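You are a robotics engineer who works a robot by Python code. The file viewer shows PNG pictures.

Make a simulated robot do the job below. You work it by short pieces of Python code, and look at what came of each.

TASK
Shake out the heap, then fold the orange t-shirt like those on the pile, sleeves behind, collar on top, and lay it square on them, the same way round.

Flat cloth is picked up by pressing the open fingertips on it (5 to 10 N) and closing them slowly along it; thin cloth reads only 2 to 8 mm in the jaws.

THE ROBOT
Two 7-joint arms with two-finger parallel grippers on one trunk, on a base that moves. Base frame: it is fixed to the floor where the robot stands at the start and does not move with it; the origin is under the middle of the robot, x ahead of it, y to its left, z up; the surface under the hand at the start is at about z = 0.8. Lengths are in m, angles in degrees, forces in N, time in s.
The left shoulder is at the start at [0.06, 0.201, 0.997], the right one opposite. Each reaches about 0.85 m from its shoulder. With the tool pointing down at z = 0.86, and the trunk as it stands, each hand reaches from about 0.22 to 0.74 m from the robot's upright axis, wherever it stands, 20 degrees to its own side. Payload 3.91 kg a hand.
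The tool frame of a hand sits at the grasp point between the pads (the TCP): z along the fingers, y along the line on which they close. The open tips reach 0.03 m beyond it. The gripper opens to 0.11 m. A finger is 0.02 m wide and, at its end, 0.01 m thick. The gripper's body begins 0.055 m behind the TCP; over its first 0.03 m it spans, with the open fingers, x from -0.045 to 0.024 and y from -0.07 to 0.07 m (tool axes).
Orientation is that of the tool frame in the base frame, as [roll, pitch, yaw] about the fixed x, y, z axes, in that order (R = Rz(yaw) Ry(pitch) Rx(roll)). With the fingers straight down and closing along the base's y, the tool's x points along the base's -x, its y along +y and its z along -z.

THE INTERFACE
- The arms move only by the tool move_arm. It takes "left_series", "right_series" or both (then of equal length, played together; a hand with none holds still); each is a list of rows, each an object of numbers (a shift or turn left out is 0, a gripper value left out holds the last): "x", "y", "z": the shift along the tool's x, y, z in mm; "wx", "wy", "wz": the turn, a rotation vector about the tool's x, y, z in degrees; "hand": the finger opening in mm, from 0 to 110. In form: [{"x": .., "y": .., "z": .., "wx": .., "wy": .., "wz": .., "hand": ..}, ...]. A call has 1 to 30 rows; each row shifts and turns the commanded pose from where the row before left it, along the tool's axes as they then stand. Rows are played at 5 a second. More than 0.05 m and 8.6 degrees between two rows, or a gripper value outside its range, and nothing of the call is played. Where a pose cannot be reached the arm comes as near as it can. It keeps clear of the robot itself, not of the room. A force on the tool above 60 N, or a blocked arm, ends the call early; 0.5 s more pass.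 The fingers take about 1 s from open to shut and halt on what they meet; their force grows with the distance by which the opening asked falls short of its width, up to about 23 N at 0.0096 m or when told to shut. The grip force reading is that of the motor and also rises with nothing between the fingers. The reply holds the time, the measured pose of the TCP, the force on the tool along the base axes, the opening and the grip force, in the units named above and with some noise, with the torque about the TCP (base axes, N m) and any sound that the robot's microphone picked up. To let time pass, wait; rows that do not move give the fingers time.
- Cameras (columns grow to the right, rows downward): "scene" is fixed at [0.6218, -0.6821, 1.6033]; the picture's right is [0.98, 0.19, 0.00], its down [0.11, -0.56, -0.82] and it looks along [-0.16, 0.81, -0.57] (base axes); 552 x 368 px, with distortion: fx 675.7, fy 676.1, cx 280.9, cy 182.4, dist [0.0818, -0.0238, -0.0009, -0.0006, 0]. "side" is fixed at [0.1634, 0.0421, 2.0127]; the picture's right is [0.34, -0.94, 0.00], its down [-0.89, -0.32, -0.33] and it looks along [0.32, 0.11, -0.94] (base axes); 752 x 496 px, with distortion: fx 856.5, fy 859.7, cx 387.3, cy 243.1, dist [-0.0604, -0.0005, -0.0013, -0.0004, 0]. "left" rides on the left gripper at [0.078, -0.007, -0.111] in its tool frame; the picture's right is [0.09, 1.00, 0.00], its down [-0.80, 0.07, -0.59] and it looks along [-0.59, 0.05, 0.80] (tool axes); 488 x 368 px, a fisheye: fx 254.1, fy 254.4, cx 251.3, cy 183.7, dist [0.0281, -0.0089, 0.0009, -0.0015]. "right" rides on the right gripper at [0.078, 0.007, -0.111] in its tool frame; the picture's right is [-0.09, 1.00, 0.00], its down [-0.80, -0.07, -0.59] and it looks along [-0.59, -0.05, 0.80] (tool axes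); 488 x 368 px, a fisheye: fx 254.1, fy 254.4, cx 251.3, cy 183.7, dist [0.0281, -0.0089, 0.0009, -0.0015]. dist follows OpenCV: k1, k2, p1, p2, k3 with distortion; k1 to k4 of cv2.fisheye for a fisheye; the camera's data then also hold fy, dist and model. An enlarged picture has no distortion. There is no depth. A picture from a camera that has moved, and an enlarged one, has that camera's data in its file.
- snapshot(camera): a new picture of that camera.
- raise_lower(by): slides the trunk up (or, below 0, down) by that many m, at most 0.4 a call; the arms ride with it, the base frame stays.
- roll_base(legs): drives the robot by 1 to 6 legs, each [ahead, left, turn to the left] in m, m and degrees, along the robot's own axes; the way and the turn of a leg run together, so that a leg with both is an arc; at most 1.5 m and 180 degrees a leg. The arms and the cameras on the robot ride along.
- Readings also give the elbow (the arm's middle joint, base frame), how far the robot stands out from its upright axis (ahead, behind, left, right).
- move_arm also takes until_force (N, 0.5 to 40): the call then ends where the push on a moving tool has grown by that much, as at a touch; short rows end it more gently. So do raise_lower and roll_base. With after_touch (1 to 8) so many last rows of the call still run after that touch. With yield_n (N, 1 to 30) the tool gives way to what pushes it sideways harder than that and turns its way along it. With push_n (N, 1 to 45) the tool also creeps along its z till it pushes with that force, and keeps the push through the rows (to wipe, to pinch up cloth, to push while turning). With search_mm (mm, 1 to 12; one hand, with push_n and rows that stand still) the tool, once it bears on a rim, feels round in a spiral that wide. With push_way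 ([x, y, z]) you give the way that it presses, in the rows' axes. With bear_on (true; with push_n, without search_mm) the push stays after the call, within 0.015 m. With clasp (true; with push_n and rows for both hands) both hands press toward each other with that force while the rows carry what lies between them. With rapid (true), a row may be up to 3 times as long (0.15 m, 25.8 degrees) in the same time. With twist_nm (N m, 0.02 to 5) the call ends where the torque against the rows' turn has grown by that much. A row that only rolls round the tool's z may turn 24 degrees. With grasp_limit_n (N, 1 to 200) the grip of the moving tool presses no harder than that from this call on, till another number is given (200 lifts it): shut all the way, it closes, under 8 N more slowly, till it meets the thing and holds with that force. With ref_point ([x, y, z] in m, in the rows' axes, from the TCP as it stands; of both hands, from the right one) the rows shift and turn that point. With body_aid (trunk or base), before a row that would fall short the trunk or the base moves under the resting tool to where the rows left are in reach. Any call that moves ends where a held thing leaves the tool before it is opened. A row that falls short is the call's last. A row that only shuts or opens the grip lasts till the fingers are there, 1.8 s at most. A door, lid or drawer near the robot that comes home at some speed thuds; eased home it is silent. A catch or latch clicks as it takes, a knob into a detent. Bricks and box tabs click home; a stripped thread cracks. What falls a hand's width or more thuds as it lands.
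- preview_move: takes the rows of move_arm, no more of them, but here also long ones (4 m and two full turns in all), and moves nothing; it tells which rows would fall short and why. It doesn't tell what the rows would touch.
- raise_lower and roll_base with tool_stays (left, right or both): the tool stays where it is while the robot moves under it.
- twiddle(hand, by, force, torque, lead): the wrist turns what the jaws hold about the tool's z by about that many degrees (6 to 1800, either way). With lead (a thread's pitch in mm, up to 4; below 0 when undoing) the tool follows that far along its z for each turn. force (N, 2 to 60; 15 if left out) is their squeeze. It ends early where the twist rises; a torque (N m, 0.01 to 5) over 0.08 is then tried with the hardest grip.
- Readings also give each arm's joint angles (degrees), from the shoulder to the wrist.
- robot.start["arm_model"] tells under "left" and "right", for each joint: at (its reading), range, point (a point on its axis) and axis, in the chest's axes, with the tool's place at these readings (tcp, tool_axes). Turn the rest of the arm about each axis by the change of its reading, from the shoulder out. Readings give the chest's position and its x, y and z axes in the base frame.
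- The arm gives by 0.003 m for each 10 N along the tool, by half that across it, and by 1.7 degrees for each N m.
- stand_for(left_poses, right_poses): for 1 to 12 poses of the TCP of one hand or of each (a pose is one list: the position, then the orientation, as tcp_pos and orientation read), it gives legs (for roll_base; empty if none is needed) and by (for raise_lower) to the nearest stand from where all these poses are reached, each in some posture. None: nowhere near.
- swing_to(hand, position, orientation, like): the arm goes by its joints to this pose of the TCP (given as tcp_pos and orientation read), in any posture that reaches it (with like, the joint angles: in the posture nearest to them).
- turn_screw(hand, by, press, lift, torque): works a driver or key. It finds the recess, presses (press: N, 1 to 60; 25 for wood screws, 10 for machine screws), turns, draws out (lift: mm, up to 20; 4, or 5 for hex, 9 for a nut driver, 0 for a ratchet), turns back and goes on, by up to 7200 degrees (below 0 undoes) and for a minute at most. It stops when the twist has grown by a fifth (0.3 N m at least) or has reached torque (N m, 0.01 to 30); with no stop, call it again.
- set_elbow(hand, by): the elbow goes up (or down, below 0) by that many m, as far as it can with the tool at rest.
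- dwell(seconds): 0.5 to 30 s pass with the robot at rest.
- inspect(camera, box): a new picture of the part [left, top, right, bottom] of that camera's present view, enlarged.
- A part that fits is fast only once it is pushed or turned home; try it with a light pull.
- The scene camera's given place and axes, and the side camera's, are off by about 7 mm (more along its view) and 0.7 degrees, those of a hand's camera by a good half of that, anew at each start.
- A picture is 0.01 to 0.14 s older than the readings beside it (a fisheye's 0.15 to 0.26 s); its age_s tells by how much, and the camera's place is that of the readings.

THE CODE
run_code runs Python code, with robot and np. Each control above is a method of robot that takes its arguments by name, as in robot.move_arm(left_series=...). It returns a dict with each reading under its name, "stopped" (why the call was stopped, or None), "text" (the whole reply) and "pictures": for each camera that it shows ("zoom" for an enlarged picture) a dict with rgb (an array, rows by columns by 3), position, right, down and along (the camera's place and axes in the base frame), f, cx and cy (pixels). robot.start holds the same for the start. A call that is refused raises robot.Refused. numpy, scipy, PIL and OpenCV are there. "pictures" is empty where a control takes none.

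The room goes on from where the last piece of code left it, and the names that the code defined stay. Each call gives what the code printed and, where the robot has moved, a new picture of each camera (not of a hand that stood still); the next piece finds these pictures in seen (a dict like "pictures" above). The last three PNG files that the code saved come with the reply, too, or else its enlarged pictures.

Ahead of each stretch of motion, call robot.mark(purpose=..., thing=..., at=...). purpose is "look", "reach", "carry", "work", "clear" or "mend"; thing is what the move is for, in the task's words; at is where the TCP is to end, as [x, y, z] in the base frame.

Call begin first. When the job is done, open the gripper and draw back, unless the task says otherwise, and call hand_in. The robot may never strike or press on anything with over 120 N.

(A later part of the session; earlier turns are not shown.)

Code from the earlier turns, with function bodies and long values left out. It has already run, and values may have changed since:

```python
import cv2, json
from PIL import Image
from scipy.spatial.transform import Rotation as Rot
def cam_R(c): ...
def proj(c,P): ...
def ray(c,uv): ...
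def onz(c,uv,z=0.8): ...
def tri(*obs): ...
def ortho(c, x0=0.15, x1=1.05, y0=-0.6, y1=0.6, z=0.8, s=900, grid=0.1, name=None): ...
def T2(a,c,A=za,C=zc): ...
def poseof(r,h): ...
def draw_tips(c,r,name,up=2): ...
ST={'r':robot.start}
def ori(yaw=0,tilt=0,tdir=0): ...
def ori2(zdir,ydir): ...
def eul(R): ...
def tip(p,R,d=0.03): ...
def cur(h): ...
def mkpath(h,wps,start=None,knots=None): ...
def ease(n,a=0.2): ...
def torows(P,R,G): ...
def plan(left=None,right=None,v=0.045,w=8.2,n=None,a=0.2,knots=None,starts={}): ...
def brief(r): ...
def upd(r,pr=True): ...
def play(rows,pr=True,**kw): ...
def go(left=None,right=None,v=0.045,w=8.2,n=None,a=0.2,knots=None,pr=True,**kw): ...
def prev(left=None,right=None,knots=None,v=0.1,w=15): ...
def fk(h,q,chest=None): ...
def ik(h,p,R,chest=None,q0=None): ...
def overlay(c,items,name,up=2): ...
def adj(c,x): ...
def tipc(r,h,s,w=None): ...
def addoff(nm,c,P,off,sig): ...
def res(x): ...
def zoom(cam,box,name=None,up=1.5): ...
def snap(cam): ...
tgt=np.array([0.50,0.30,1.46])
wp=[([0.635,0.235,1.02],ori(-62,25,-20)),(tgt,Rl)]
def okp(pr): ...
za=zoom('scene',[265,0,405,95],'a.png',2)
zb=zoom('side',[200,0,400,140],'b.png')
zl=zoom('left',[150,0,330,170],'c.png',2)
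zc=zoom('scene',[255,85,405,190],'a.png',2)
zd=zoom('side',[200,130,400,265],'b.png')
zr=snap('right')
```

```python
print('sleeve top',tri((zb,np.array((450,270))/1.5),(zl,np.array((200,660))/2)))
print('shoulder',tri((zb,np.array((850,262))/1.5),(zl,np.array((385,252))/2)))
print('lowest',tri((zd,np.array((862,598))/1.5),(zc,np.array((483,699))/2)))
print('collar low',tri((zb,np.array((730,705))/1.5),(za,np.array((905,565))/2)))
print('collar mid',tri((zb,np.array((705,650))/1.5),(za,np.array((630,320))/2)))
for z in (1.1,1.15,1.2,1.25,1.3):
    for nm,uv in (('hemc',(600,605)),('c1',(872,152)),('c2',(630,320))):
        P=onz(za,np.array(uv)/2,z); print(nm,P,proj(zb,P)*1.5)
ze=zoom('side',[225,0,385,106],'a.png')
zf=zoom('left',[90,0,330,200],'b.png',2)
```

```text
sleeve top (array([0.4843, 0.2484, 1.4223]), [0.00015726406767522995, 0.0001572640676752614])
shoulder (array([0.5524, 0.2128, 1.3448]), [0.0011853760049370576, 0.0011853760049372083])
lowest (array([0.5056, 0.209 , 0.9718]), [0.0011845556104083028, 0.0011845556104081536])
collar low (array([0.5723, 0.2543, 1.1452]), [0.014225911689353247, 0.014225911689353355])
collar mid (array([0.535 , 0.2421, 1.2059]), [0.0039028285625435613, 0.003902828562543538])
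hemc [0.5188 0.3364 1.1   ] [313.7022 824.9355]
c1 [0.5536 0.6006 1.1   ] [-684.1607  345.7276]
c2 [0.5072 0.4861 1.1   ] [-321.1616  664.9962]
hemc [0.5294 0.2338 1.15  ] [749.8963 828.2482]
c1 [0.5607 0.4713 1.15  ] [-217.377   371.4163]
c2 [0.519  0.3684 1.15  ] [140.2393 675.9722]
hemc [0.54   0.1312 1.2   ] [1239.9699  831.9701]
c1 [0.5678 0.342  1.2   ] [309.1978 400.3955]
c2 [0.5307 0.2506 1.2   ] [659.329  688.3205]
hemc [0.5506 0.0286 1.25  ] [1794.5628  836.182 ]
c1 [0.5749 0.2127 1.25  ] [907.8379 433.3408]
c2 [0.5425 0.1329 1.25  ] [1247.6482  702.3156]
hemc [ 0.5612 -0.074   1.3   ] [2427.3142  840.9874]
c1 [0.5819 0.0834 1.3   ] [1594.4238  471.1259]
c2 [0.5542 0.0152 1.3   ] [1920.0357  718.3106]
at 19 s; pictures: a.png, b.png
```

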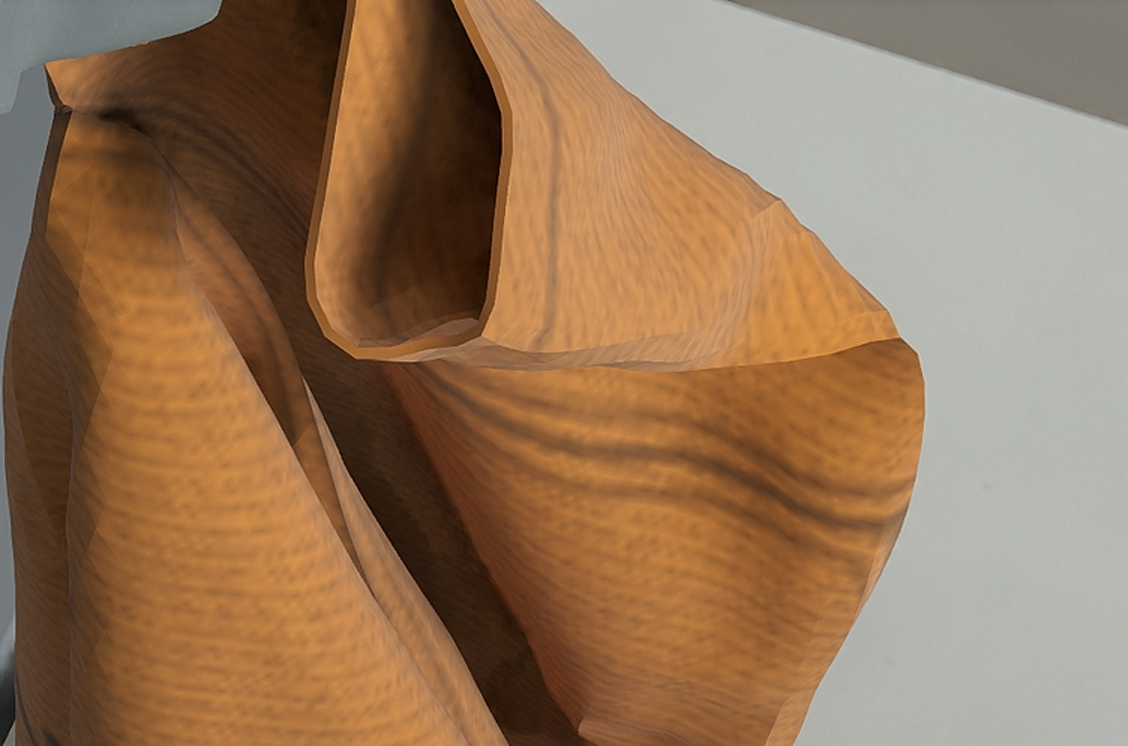

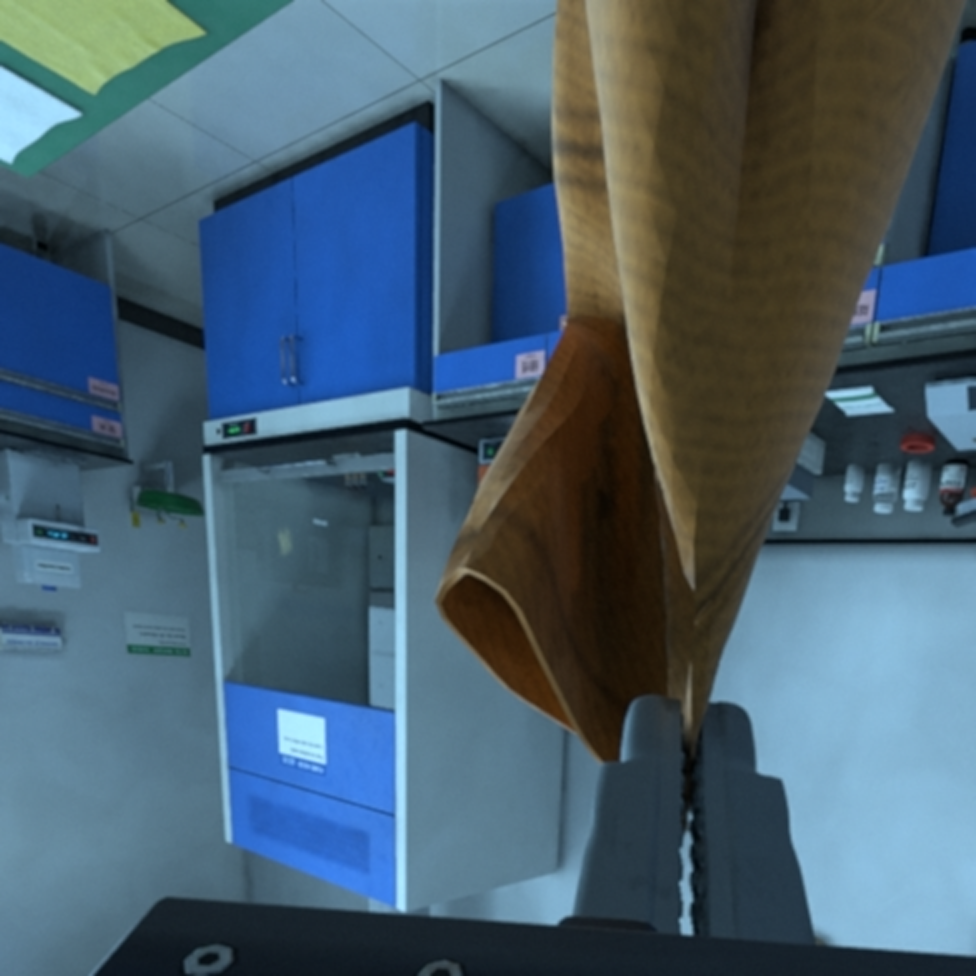

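```python
def Rz(a): return Rot.from_euler('z',a,degrees=True).as_matrix()
def oriX(zdir,xdir):
    z=np.array(zdir,float); z/=np.linalg.norm(z); x=np.array(xdir,float); x-=z*(x@z); x/=np.linalg.norm(x)
    return np.stack([x,np.cross(z,x),z],1)
def azel(az,el): a,e=np.radians([az,el]); return np.array([np.cos(a)*np.cos(e),np.sin(a)*np.cos(e),np.sin(e)])
pL,RL=cur('left'); tL=pL+RL[:,2]*0.03
RL2=Rz(-45)@RL; tL2=np.array([0.52,0.31,1.325])
sh=tL2+Rz(-45)@(np.array([0.556,0.214,1.33])-tL); print(tL,sh)
RR=oriX(azel(70,-5),(0,0,1))
preR=tip(sh-RR[:,2]*0.075,RR)
print(ik('left',tip(tL2,RL2),RL2)); print(ik('right',preR,RR,q0=[-16,0,-10,94,-20,60,-80]))
wl=[(tip(tL2,RL2),RL2)]; wr=[(preR,RR,50)]
pr=prev(left=wl,right=wr)
```

```text
[0.5203 0.2841 1.4486] [0.4956 0.2352 1.2064]
(array([ 17.3713,  30.2054,  54.245 ,  43.5581,  12.7166,  85.601 , -54.5294]), np.float64(0.004185980075886315))
(array([ -10.7937,    5.3443,  -10.293 ,  100.93  , -108.0139,  -63.6724, -104.2848]), np.float64(0.0067344367277711505))
every row is in reach
at 19 s; pictures: scene, side
```

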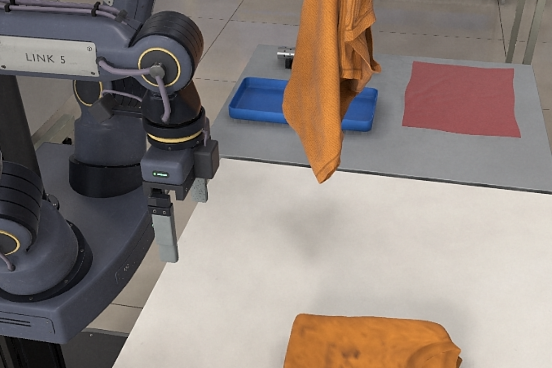

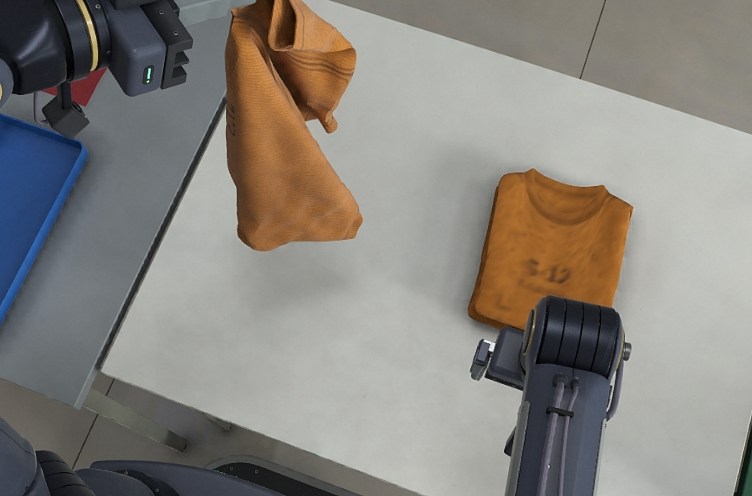

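```python
robot.mark(purpose='reach',thing='shoulder of the hanging orange t-shirt',at=[float(x) for x in tip(sh+RR[:,2]*0.025,RR)])
r=go(left=wl,right=wr,w=7.5)
r=upd(robot.dwell(seconds=1.0),False)
za=zoom('scene',[230,0,410,120],'a.png',2)
zb=zoom('side',[200,0,470,200],'b.png')
zr=zoom('right',[130,0,370,210],'c.png',2)
```

```text
t=24.2 stop=None
 left p=[0.5166, 0.3372, 1.3359] o=[179.6, 68.1, 98.3] F=[0.3, 1.1, -4.9] w=0.0025 gf=23.0 q=[14.7, 28.4, 46.8, 43.8, 18.1, 86.1, -56.8]
 right p=[0.4586, 0.1372, 1.2158] o=[177.4, -85.1, 72.8] F=[1.2, -0.1, -0.8] w=0.0511 gf=0.1 q=[-12.3, 4.7, -11.9, 101.4, 72.0, 64.0, 75.4]
["left joints allow a turn about the tool's z of: [130.0, -240.0]", "right joints allow a turn about the tool's z of: [90.0, -240.0]"]
at 26 s; pictures: scene, right, left, side, a.png, b.png, c.png
```

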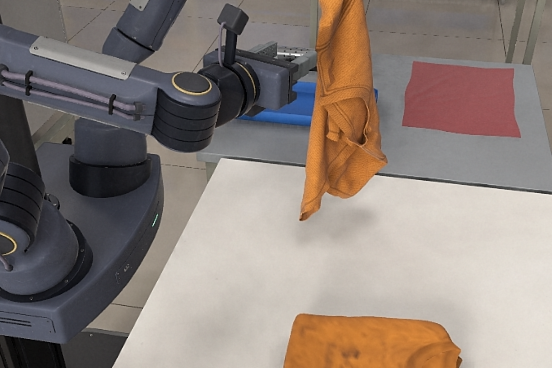

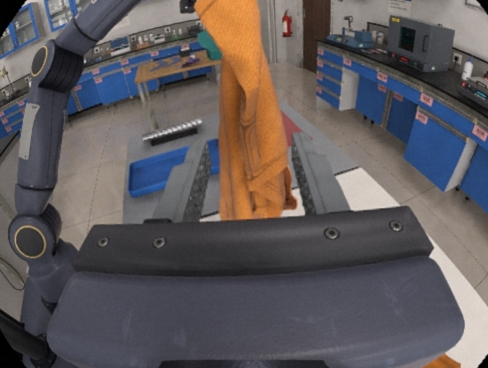

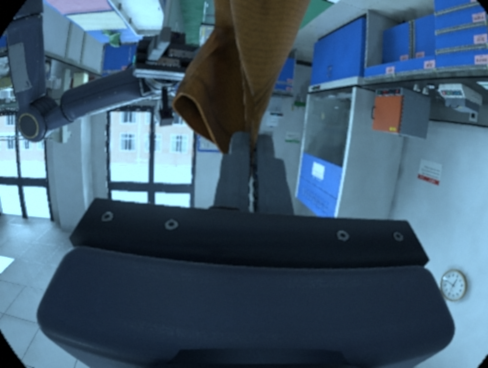

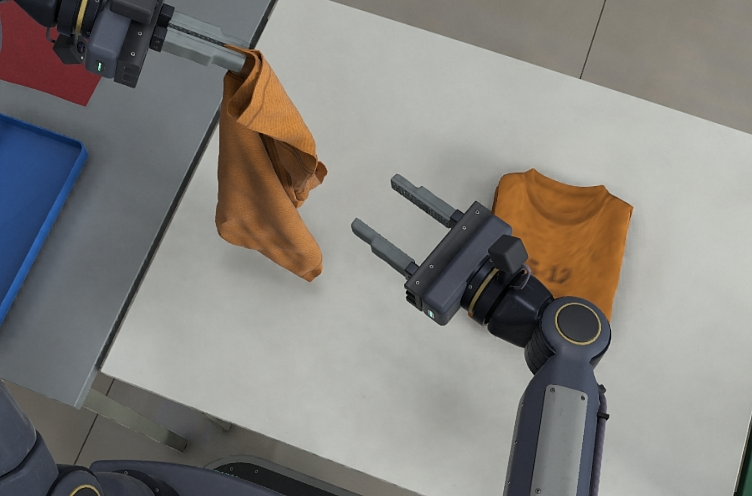

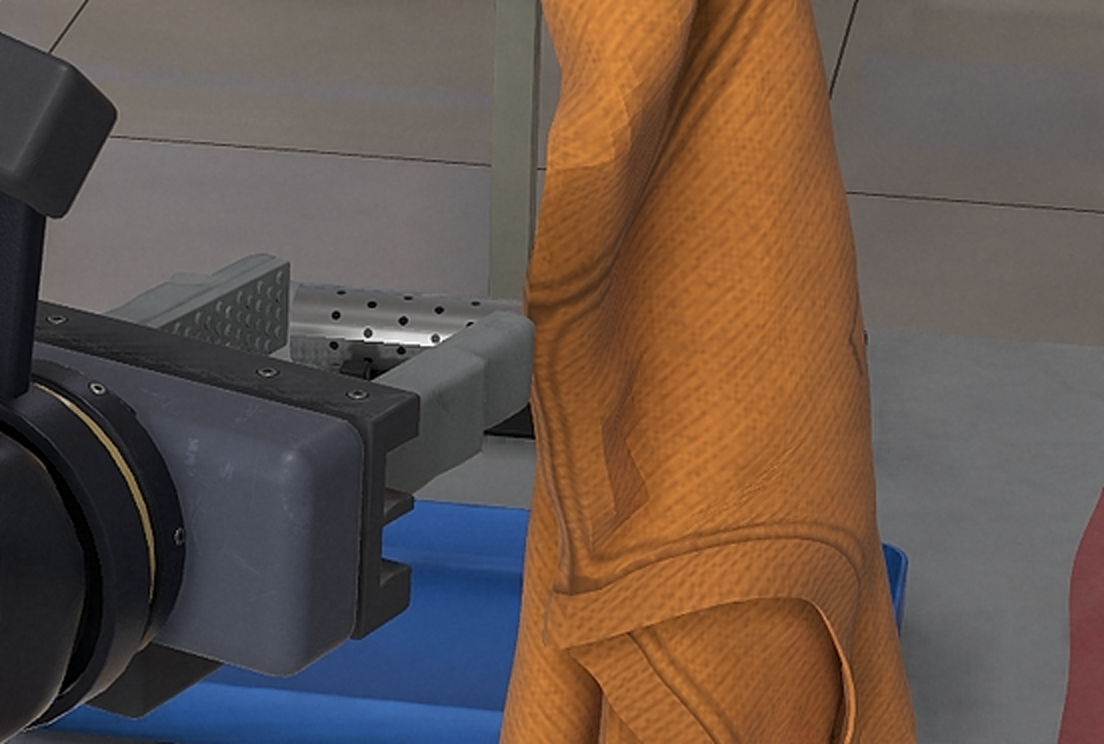

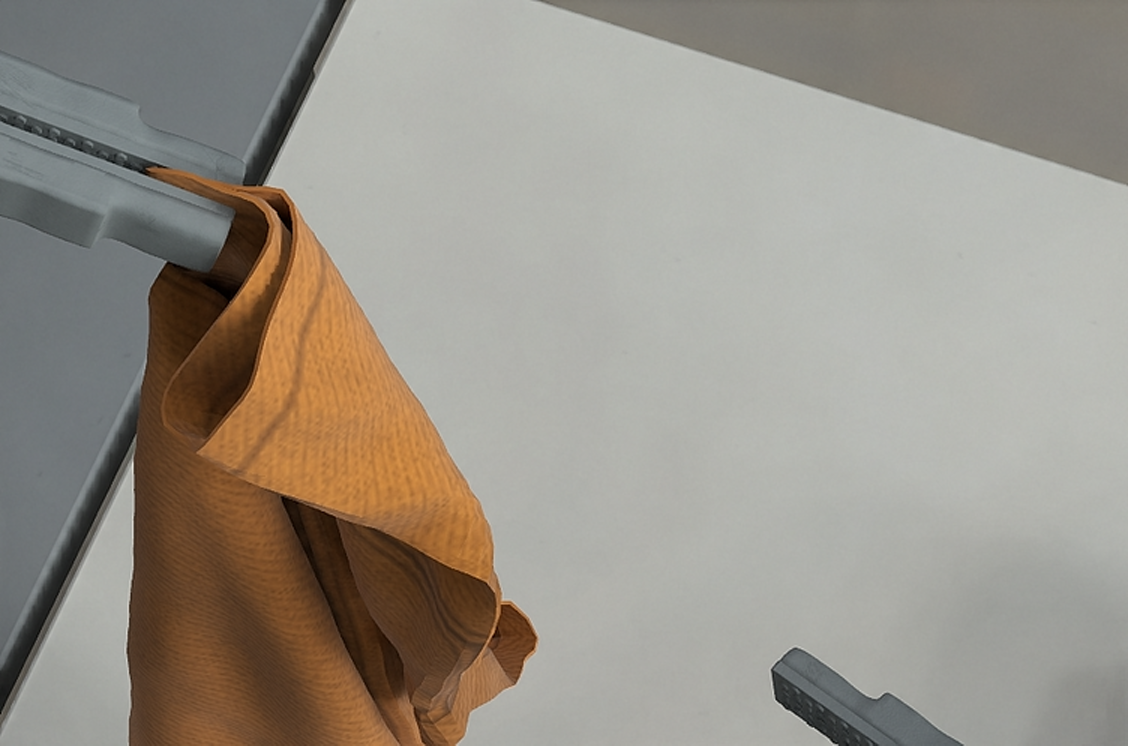

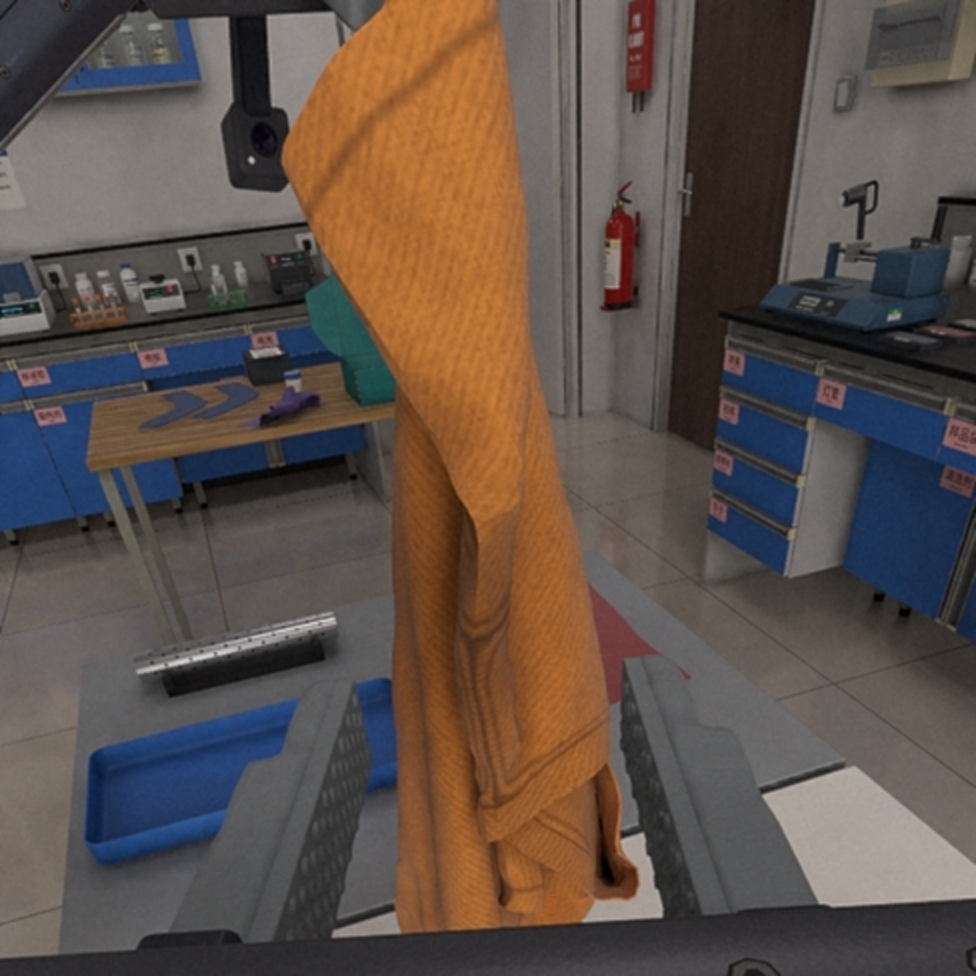

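```python
def TT(*o): 
    P,e=tri(*[(c,np.array(uv)/u) for c,uv,u in o]); return P,np.round(e,4)
print('kink',TT((za,(547,168),2),(zr,(473,522),2),(zb,(490,582),1.5)))
print('kink',TT((zr,(473,522),2),(zb,(490,582),1.5)))
print('seam',TT((za,(530,305),2),(zr,(468,640),2)))
print('collar seam',TT((za,(565,592),2),(zr,(487,808),2)))
print('collar top',TT((za,(552,645),2),(zr,(490,842),2)))
print('sleeve top',TT((zb,(198,453),1.5),(zr,(283,158),2)))
p,R=cur('right'); overlay(zr,[(p,R,0.051,(255,0,0))],'a.png',2); overlay(za,[(p,R,0.051,(255,0,0))],'b.png',2)
zs=zoom('scene',[270,70,420,230],'c.png',2)
```

```text
kink (array([0.4918, 0.2373, 1.2241]), array([0.0024, 0.0018, 0.0014]))
kink (array([0.4899, 0.2358, 1.2255]), array([0.0004, 0.0004]))
seam (array([0.4888, 0.2517, 1.1833]), array([0.0002, 0.0002]))
collar seam (array([0.4957, 0.2751, 1.0935]), array([0.0012, 0.0012]))
collar top (array([0.4934, 0.2679, 1.0816]), array([0.0014, 0.0014]))
sleeve top (array([0.4676, 0.2986, 1.3014]), array([0.0007, 0.0007]))
at 26 s; pictures: a.png, b.png, c.png
```

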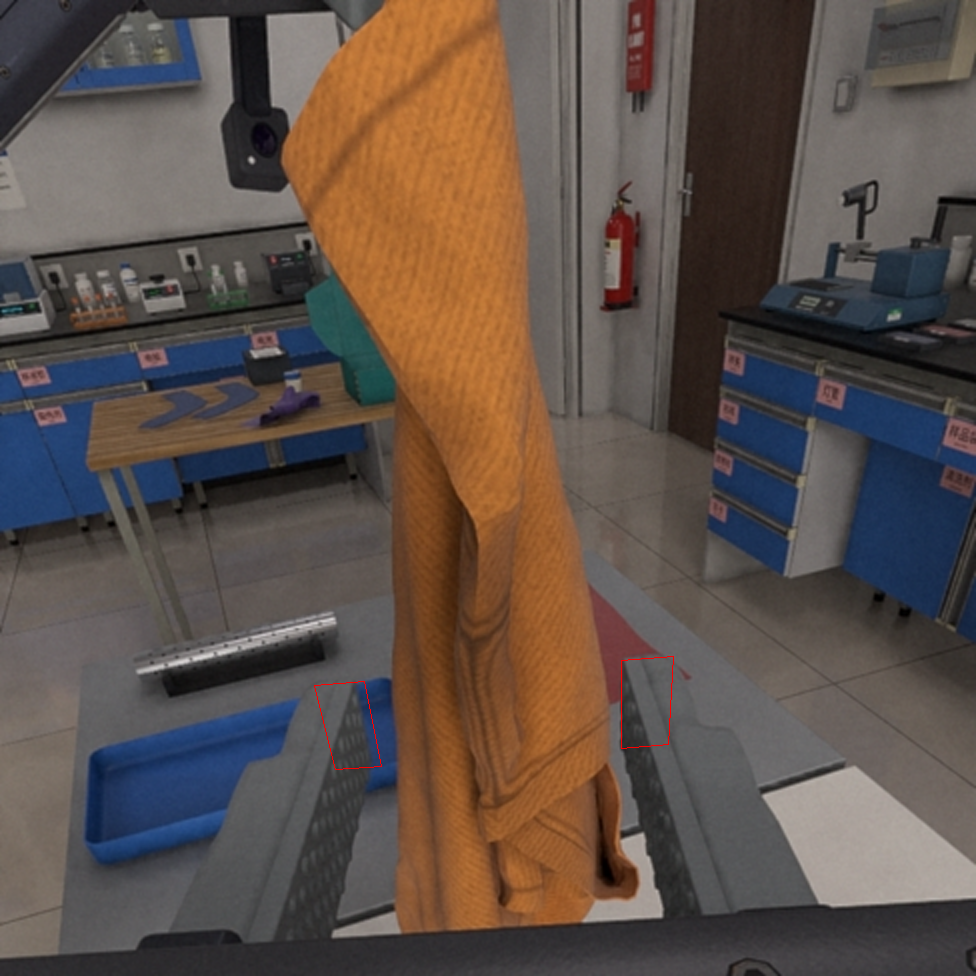

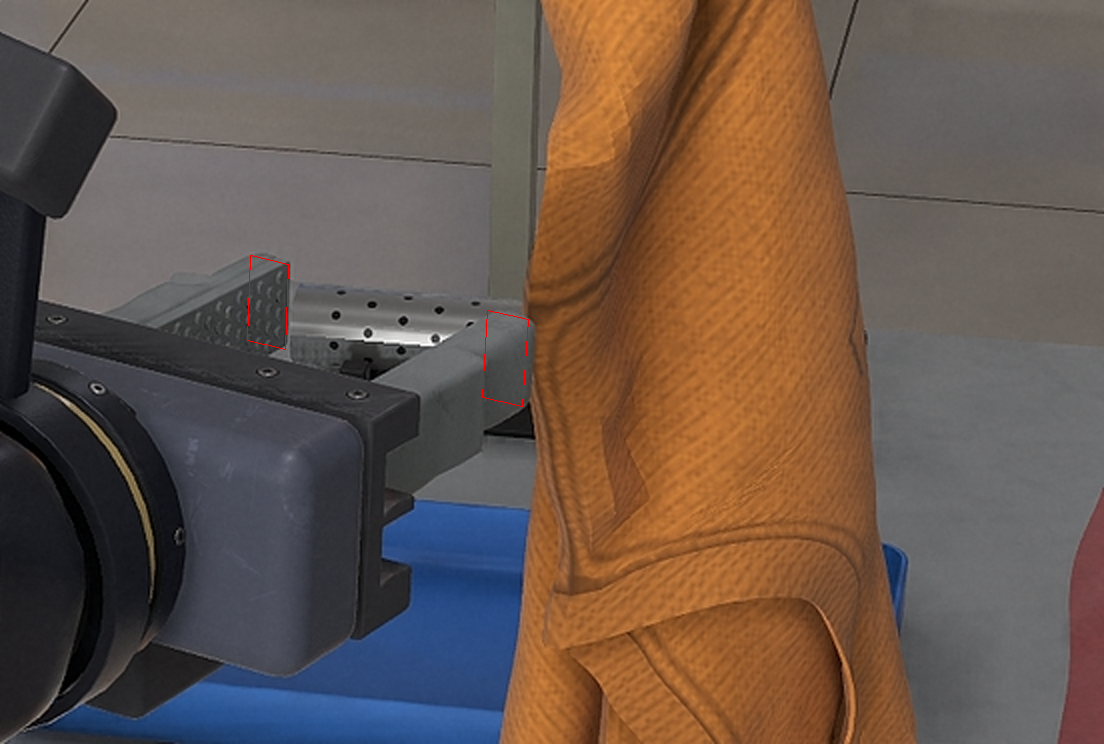

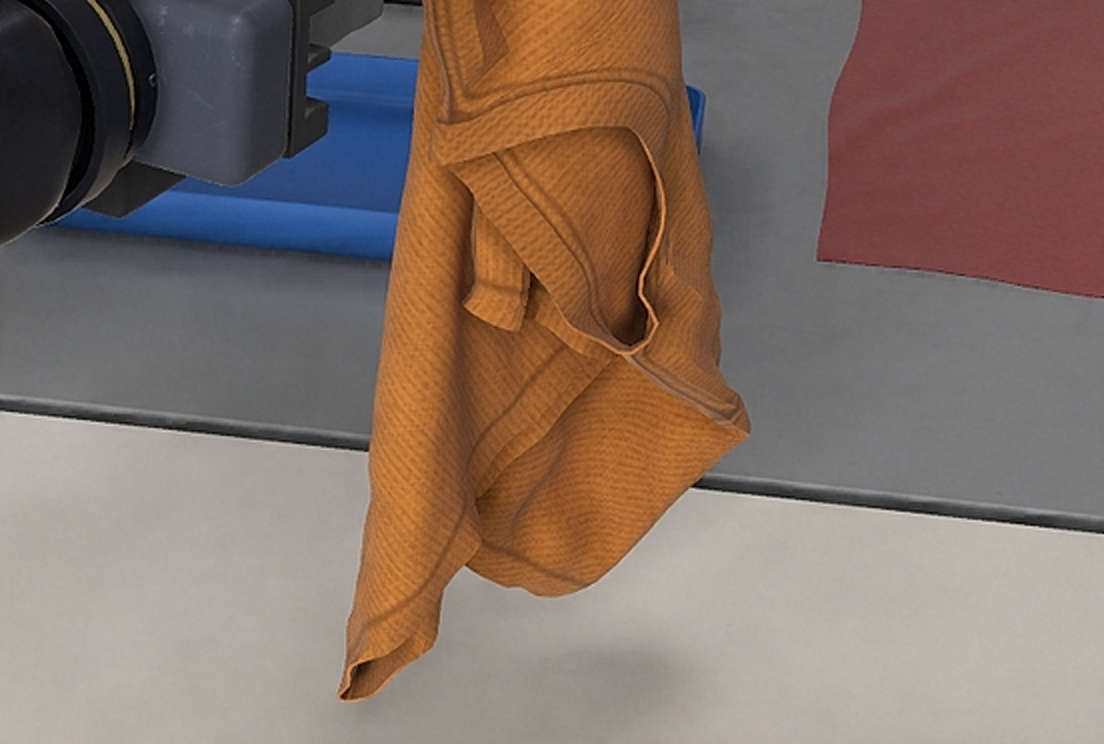

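```python
RR=oriX(azel(68,0),(0,0,1))
g=np.array([0.4995,0.2775,1.170])
robot.mark(purpose='reach',thing='shoulder of the hanging orange t-shirt',at=[float(x) for x in tip(g,RR)])
rows=plan(right=[(tip(g-RR[:,2]*0.05,RR),RR,42),(tip(g,RR),RR,42)],v=0.022)
r=play(rows)
za=zoom('scene',[260,0,410,120],'a.png',2)
zb=zoom('side',[230,60,440,230],'b.png')
zr=zoom('right',[170,40,330,200],'c.png',2)
```

```text
t=27.9 stop=None
 left p=[0.5166, 0.3376, 1.3359] o=[179.6, 68.1, 98.4] F=[0.5, 1.1, -5.1] w=0.0025 gf=23.1 q=[14.7, 28.4, 46.8, 43.8, 18.2, 86.1, -56.8]
 right p=[0.4885, 0.2491, 1.1704] o=[-148.2, -89.9, 36.0] F=[1.5, -0.1, -0.7] w=0.0432 gf=0.0 q=[-18.6, 17.1, -4.5, 105.8, 94.3, 49.4, 54.8]
["right joints allow a turn about the tool's z of: [110.0, -220.0]"]
at 28 s; pictures: scene, right, side, a.png, b.png, c.png
```

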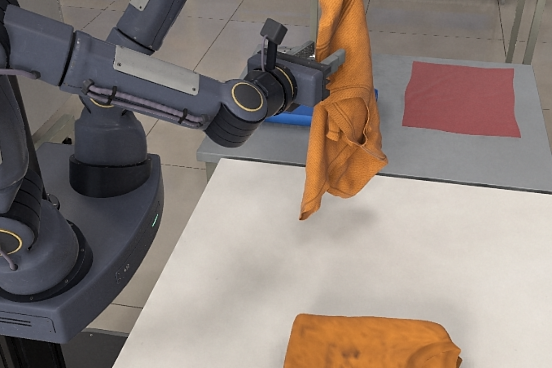

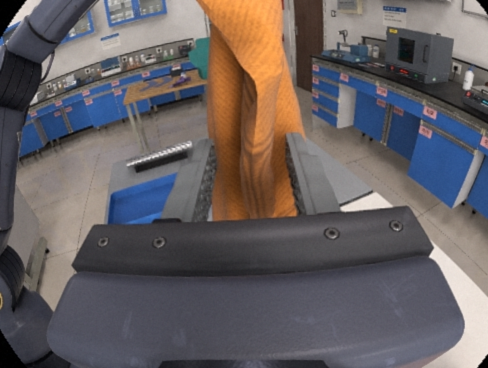

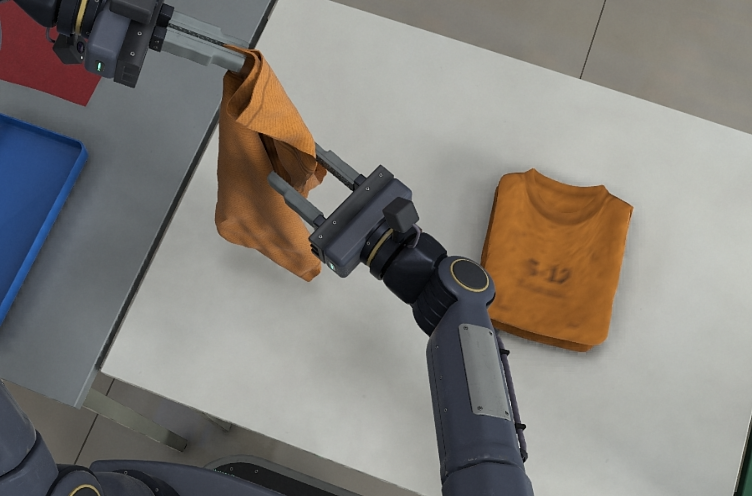

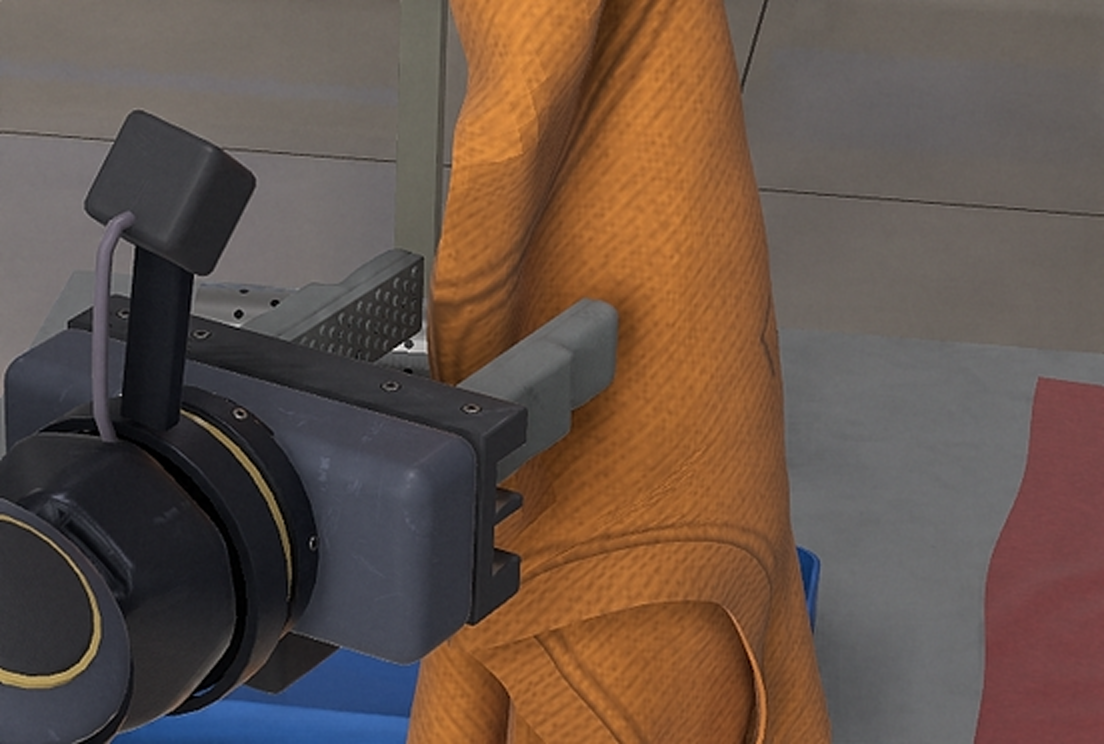

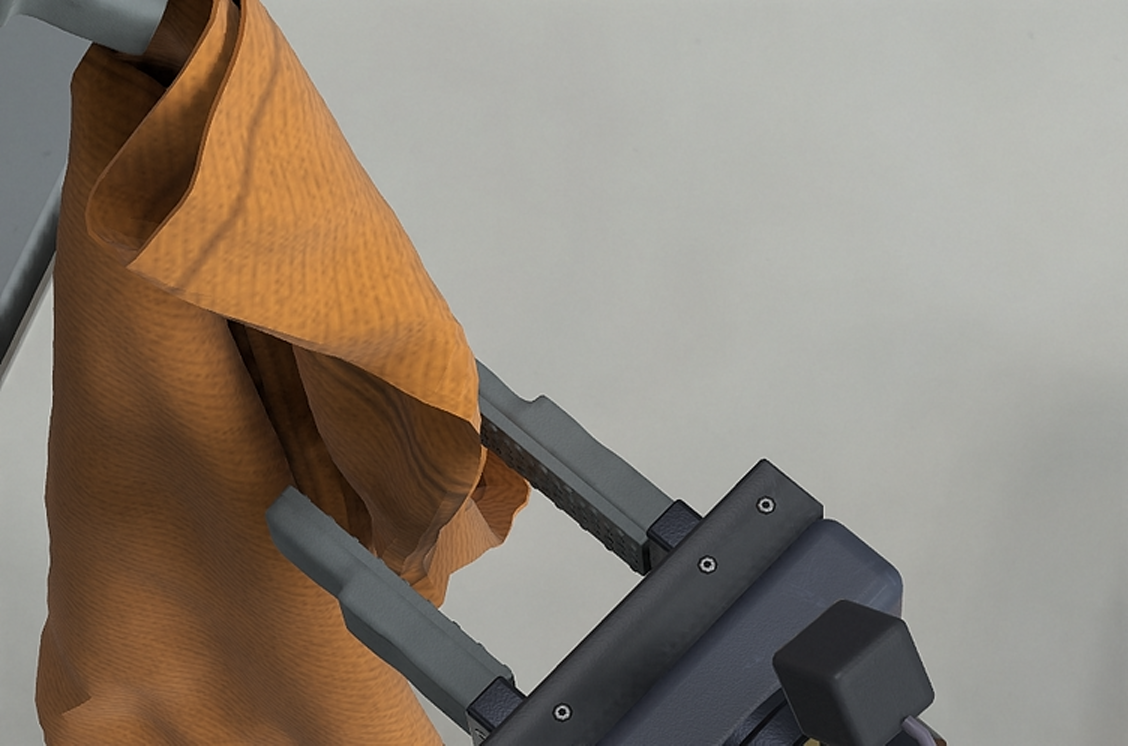

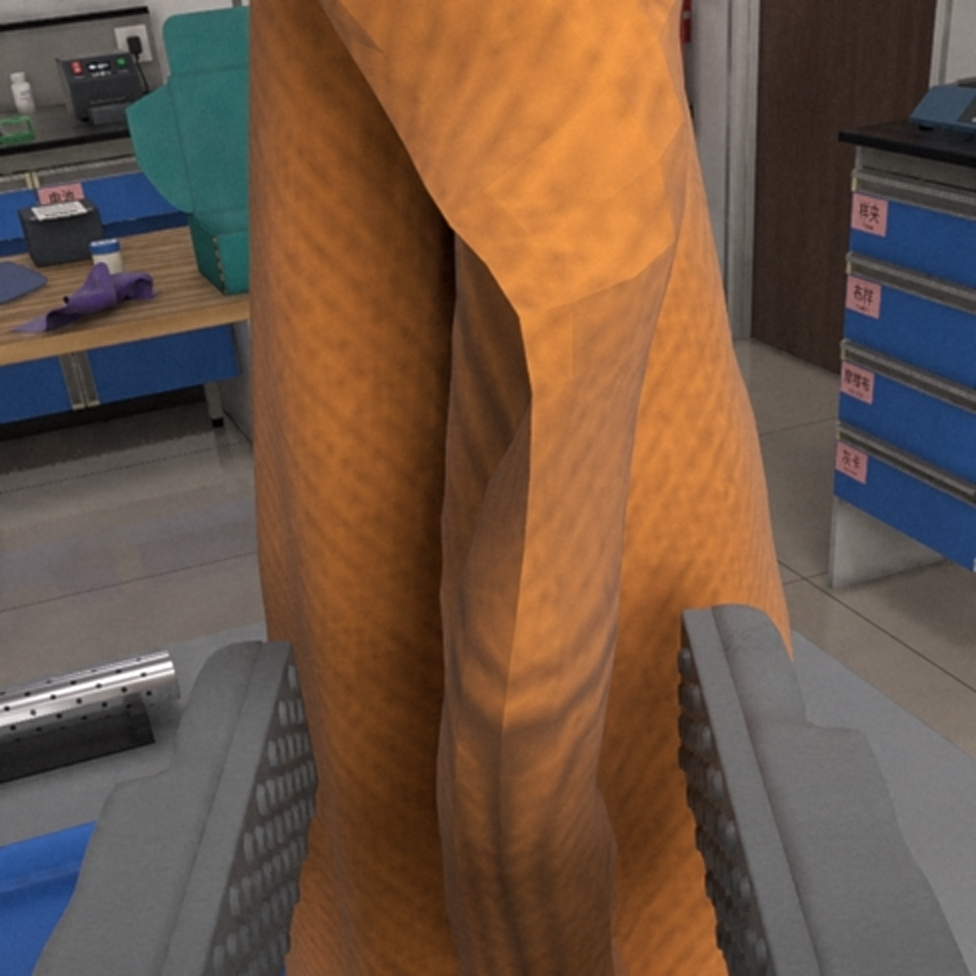

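```python
PILE_side=zoom('side',[455,150,655,365]); PILE_full=snap('side')
r=play({'right_series':[dict(hand=0)]})
ortho(PILE_side,0.45,0.8,-0.2,0.1,z=0.85,s=2800,grid=0.05,name='a.png')
RR2=ori(90,45,0)
pL,RL=cur('left')
RL3=oriX(azel(-70,-5),(0,0,-1))
wr=[(tip([0.495,0.235,1.24],oriX(azel(45,-20),(0.3,-0.4,1))),oriX(azel(45,-20),(0.3,-0.4,1))),(tip([0.50,0.235,1.345],RR2),RR2),(tip([0.50,0.24,1.37],RR2),RR2)]
wl=[(pL+[0,0.02,0],RL,0),(pL+[0,0.05,-0.01],RL,0),(pL+[0,0.06,-0.01],RL,0)]
def simq(h,wps,knots=None,start=None,q=None,n=10,chest=None):
    f=mkpath(h,wps,start,knots); P,R,G=f(np.linspace(0,1,n+1)); q=q if q is not None else ST['r'][h+'_joint angles']
    for i in range(1,n+1):
        q,e=ik(h,P[i],R[i].as_matrix(),chest,q); print(h,P[i],q.round(),round(e,1))
    return q
simq('right',wr)
pr=prev(left=wl,right=wr,knots=[0,.4,.9,1])
```

```text
t=28.9 stop=None
 left p=[0.5166, 0.3376, 1.3358] o=[179.6, 68.1, 98.4] F=[0.5, 0.9, -5.1] w=0.0025 gf=23.7 q=[14.7, 28.4, 46.8, 43.8, 18.2, 86.1, -56.8]
 right p=[0.4891, 0.2483, 1.1698] o=[-25.5, -90.0, -86.6] F=[1.4, 0.0, -0.7] w=0.0025 gf=23.0 q=[-18.4, 17.2, -4.6, 105.8, 94.5, 49.7, 54.1]
["right joints allow a turn about the tool's z of: [110.0, -220.0]"]
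right [0.4827 0.233  1.1986] [-22.  10.  -4. 107.  88.  36.  75.] 0.0
right [0.4774 0.2205 1.2255] [-29.   4.  -5. 104.  63.  24. 114.] 0.0
right [0.4751 0.2151 1.2493] [-48.   3. -19.  98.  19.  24. 170.] 0.0
right [0.4753 0.2154 1.2676] [-109.   20.  -93.   95.   44.   31.  170.] 0.0
right [0.4758 0.2166 1.2809] [ -93.   61. -122.   93.   90.   68.  170.] 3.3
right [0.4766 0.2187 1.2922] [ -99.   56. -118.   97.   90.   55.  170.] 41.7
right [0.4774 0.2217 1.3044] [-110.   41. -105.  103.   90.   25.  170.] 76.4
right [0.4782 0.2258 1.3208] [-88.  23. -55.  69. 159. -59. 101.] 0.0
right [0.4787 0.2308 1.3442] [-78.  29. -49.  53. 162. -74. 110.] 0.0
right [0.4788 0.24   1.3912] [-61.  41. -35.  18. 162. -98. 113.] 0.0
right hand would fall short: row 8, 9, 10, 11, 12, 13 (row 8: joint 7 at its end (1 is at the shoulder); short by 0.016 m and 13.0 degrees; another posture of the arm reaches the last pose; with body_aid the robot looks for a place from which the rows are in reach)
at 30 s; pictures: scene, right, side, a.png
```

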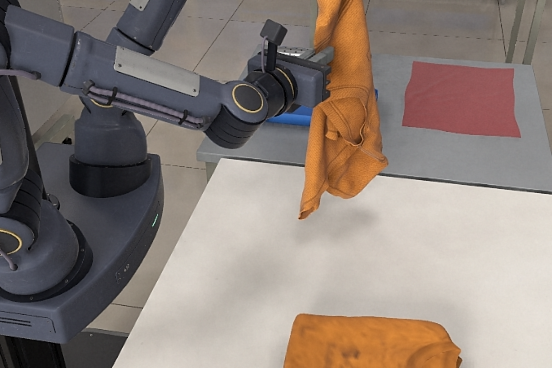

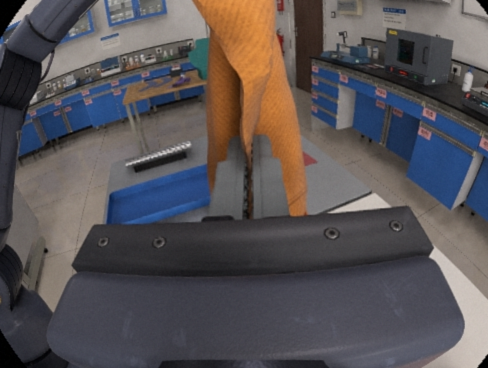

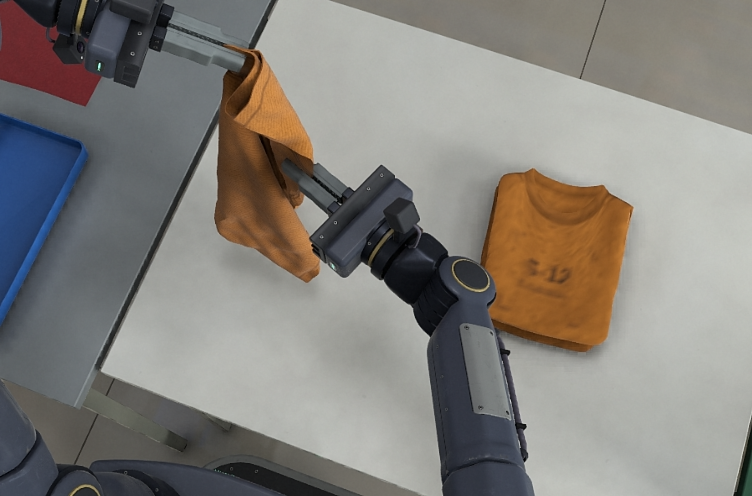

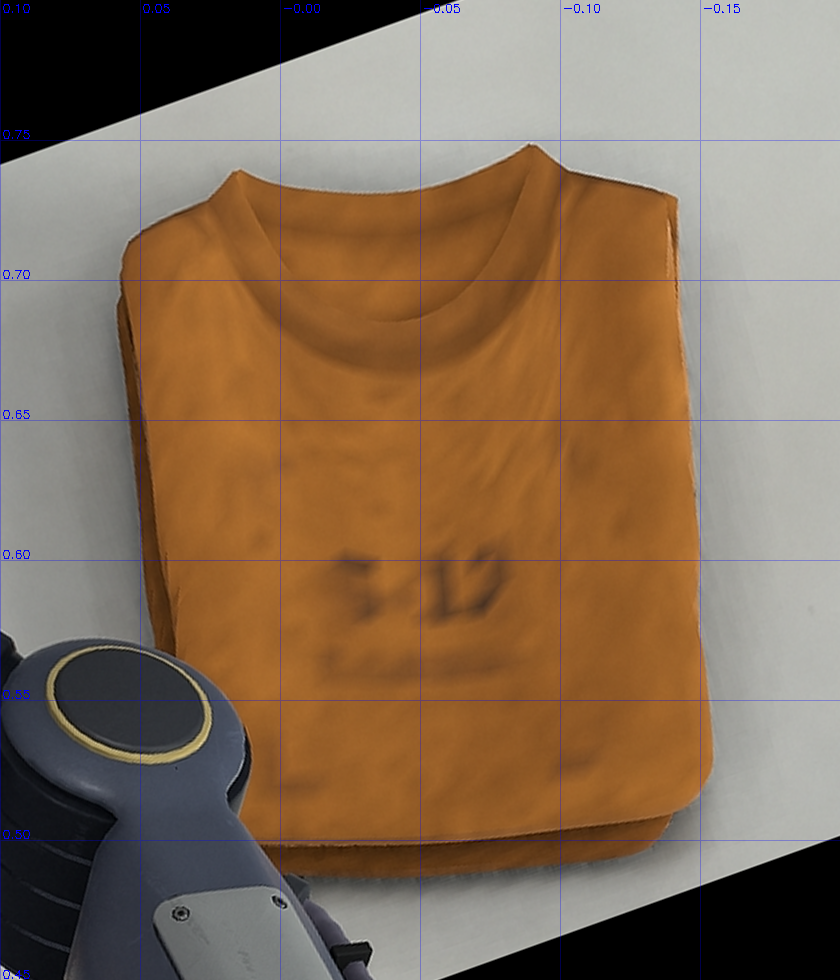

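```python
Ra=oriX(azel(55,-35),(0,0,1)); Rb=ori(-60,48,35); Rc=ori(15,48,20); RR2=ori(90,50,15)
wr=[(tip([0.50,0.265,1.25],Ra),Ra),(tip([0.50,0.255,1.32],Rb),Rb),(tip([0.50,0.25,1.355],Rc),Rc),(tip([0.50,0.245,1.37],RR2),RR2)]
kn=[0,.2,.42,.71,1]
simq('right',wr,kn)
RL3=oriX(azel(-68,-5),(0,0,-1))
wl=[(pL+[0,0.03,0.0],RL,55),(pL+[-0.005,0.10,-0.03],RL,55),(tip([0.48,0.43,1.2],RL3),RL3,50),(tip([0.475,0.42,1.10],RL3),RL3,50)]
simq('left',wl,kn,n=5)
pr=prev(left=wl,right=wr,knots=kn)
```

```text
right [0.4876 0.2465 1.2226] [-35.  11. -13.  94.  54.  38. 103.] 0.0
right [0.4859 0.2449 1.2672] [-52.  15. -25.  75.  18.  54. 143.] 0.0
right [0.4839 0.2433 1.306 ] [-54.  18. -24.  62.   6.  65. 122.] 0.0
right [0.482  0.2423 1.336 ] [-56.  21. -22.  54.  -5.  71.  97.] 0.0
right [0.4808 0.2422 1.3531] [-56.  23. -19.  47. -11.  77.  72.] 0.0
right [0.4798 0.2423 1.3655] [-56.  26. -17.  42. -17.  81.  47.] 0.0
right [0.4791 0.2424 1.3744] [-57.  26. -15.  41. -23.  81.  22.] 0.0
right [0.4785 0.2419 1.3811] [-57.  27. -13.  39. -26.  83.  -4.] 0.0
right [0.4781 0.2407 1.3864] [-56.  27. -10.  38. -30.  84. -29.] 0.0
right [0.4778 0.2391 1.3893] [-56.  27.  -8.  39. -33.  83. -55.] 0.0
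left [0.5166 0.3676 1.3358] [ 17.  29.  47.  41.  19.  90. -58.] 0.0
left [0.5123 0.4344 1.3097] [ 28.  29.  48.  42.  23.  96. -64.] 0.0
left [0.4829 0.4543 1.2457] [ 51.  15.  45.  76.  48.  81. -88.] 0.0
left [0.4663 0.4571 1.1712] [  59.   12.   43.   95.   60.   76. -107.] 0.0
left [0.4638 0.4477 1.1026] [  60.   18.   42.  102.   59.   71. -118.] 0.0
every row is in reach
at 30 s; pictures: scene, side
```

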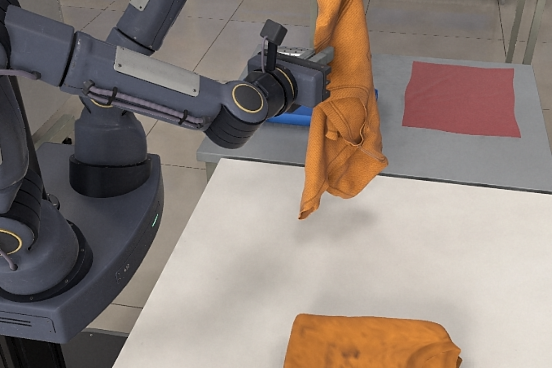

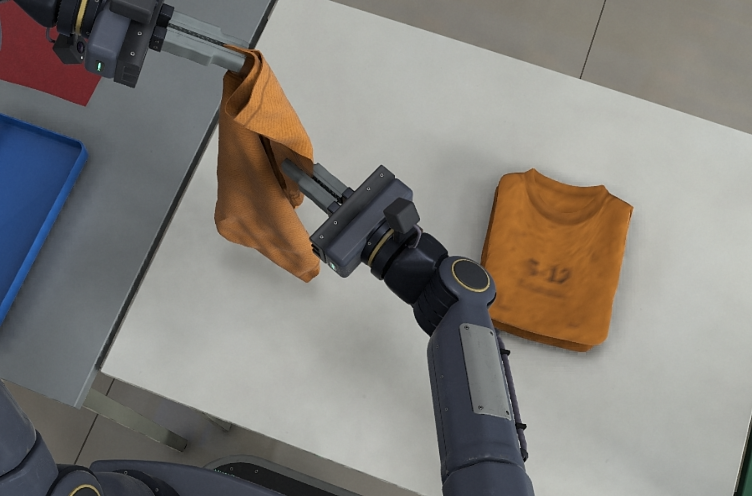

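```python
robot.mark(purpose='work',thing='orange t-shirt: hang it by one shoulder to find the other',at=[float(x) for x in wr[-1][0]])
rows=plan(left=wl,right=wr,knots=kn,w=8.4,a=0.1)
print(len(rows['left_series']))
for x in rows['left_series'][:12]: x['hand']=55
r=play(rows)
r=upd(robot.dwell(seconds=1.5),False)
za=zoom('scene',[240,0,420,250],'a.png',2)
zb=zoom('side',[150,0,450,300],'b.png')
zl=zoom('left',[110,0,390,210],'c.png',2)
```

```text
44
t=40.7 stop=None
 left p=[0.4643, 0.4459, 1.1024] o=[-179.4, 85.3, 112.8] F=[-0.2, 1.3, -5.5] w=0.0517 gf=0.0 q=[66.7, 20.1, 51.9, 103.1, 56.4, 67.6, -116.5]
 right p=[0.4771, 0.24, 1.3899] o=[-131.2, 11.1, -84.8] F=[0.5, -0.6, -1.6] w=0.0025 gf=23.3 q=[-51.5, 26.4, 2.2, 38.6, -39.1, 84.8, -53.1]
["left joints allow a turn about the tool's z of: [150.0, -290.0]", "right joints allow a turn about the tool's z of: [230.0, -120.0]"]
at 43 s; pictures: scene, right, left, side, a.png, b.png, c.png
```

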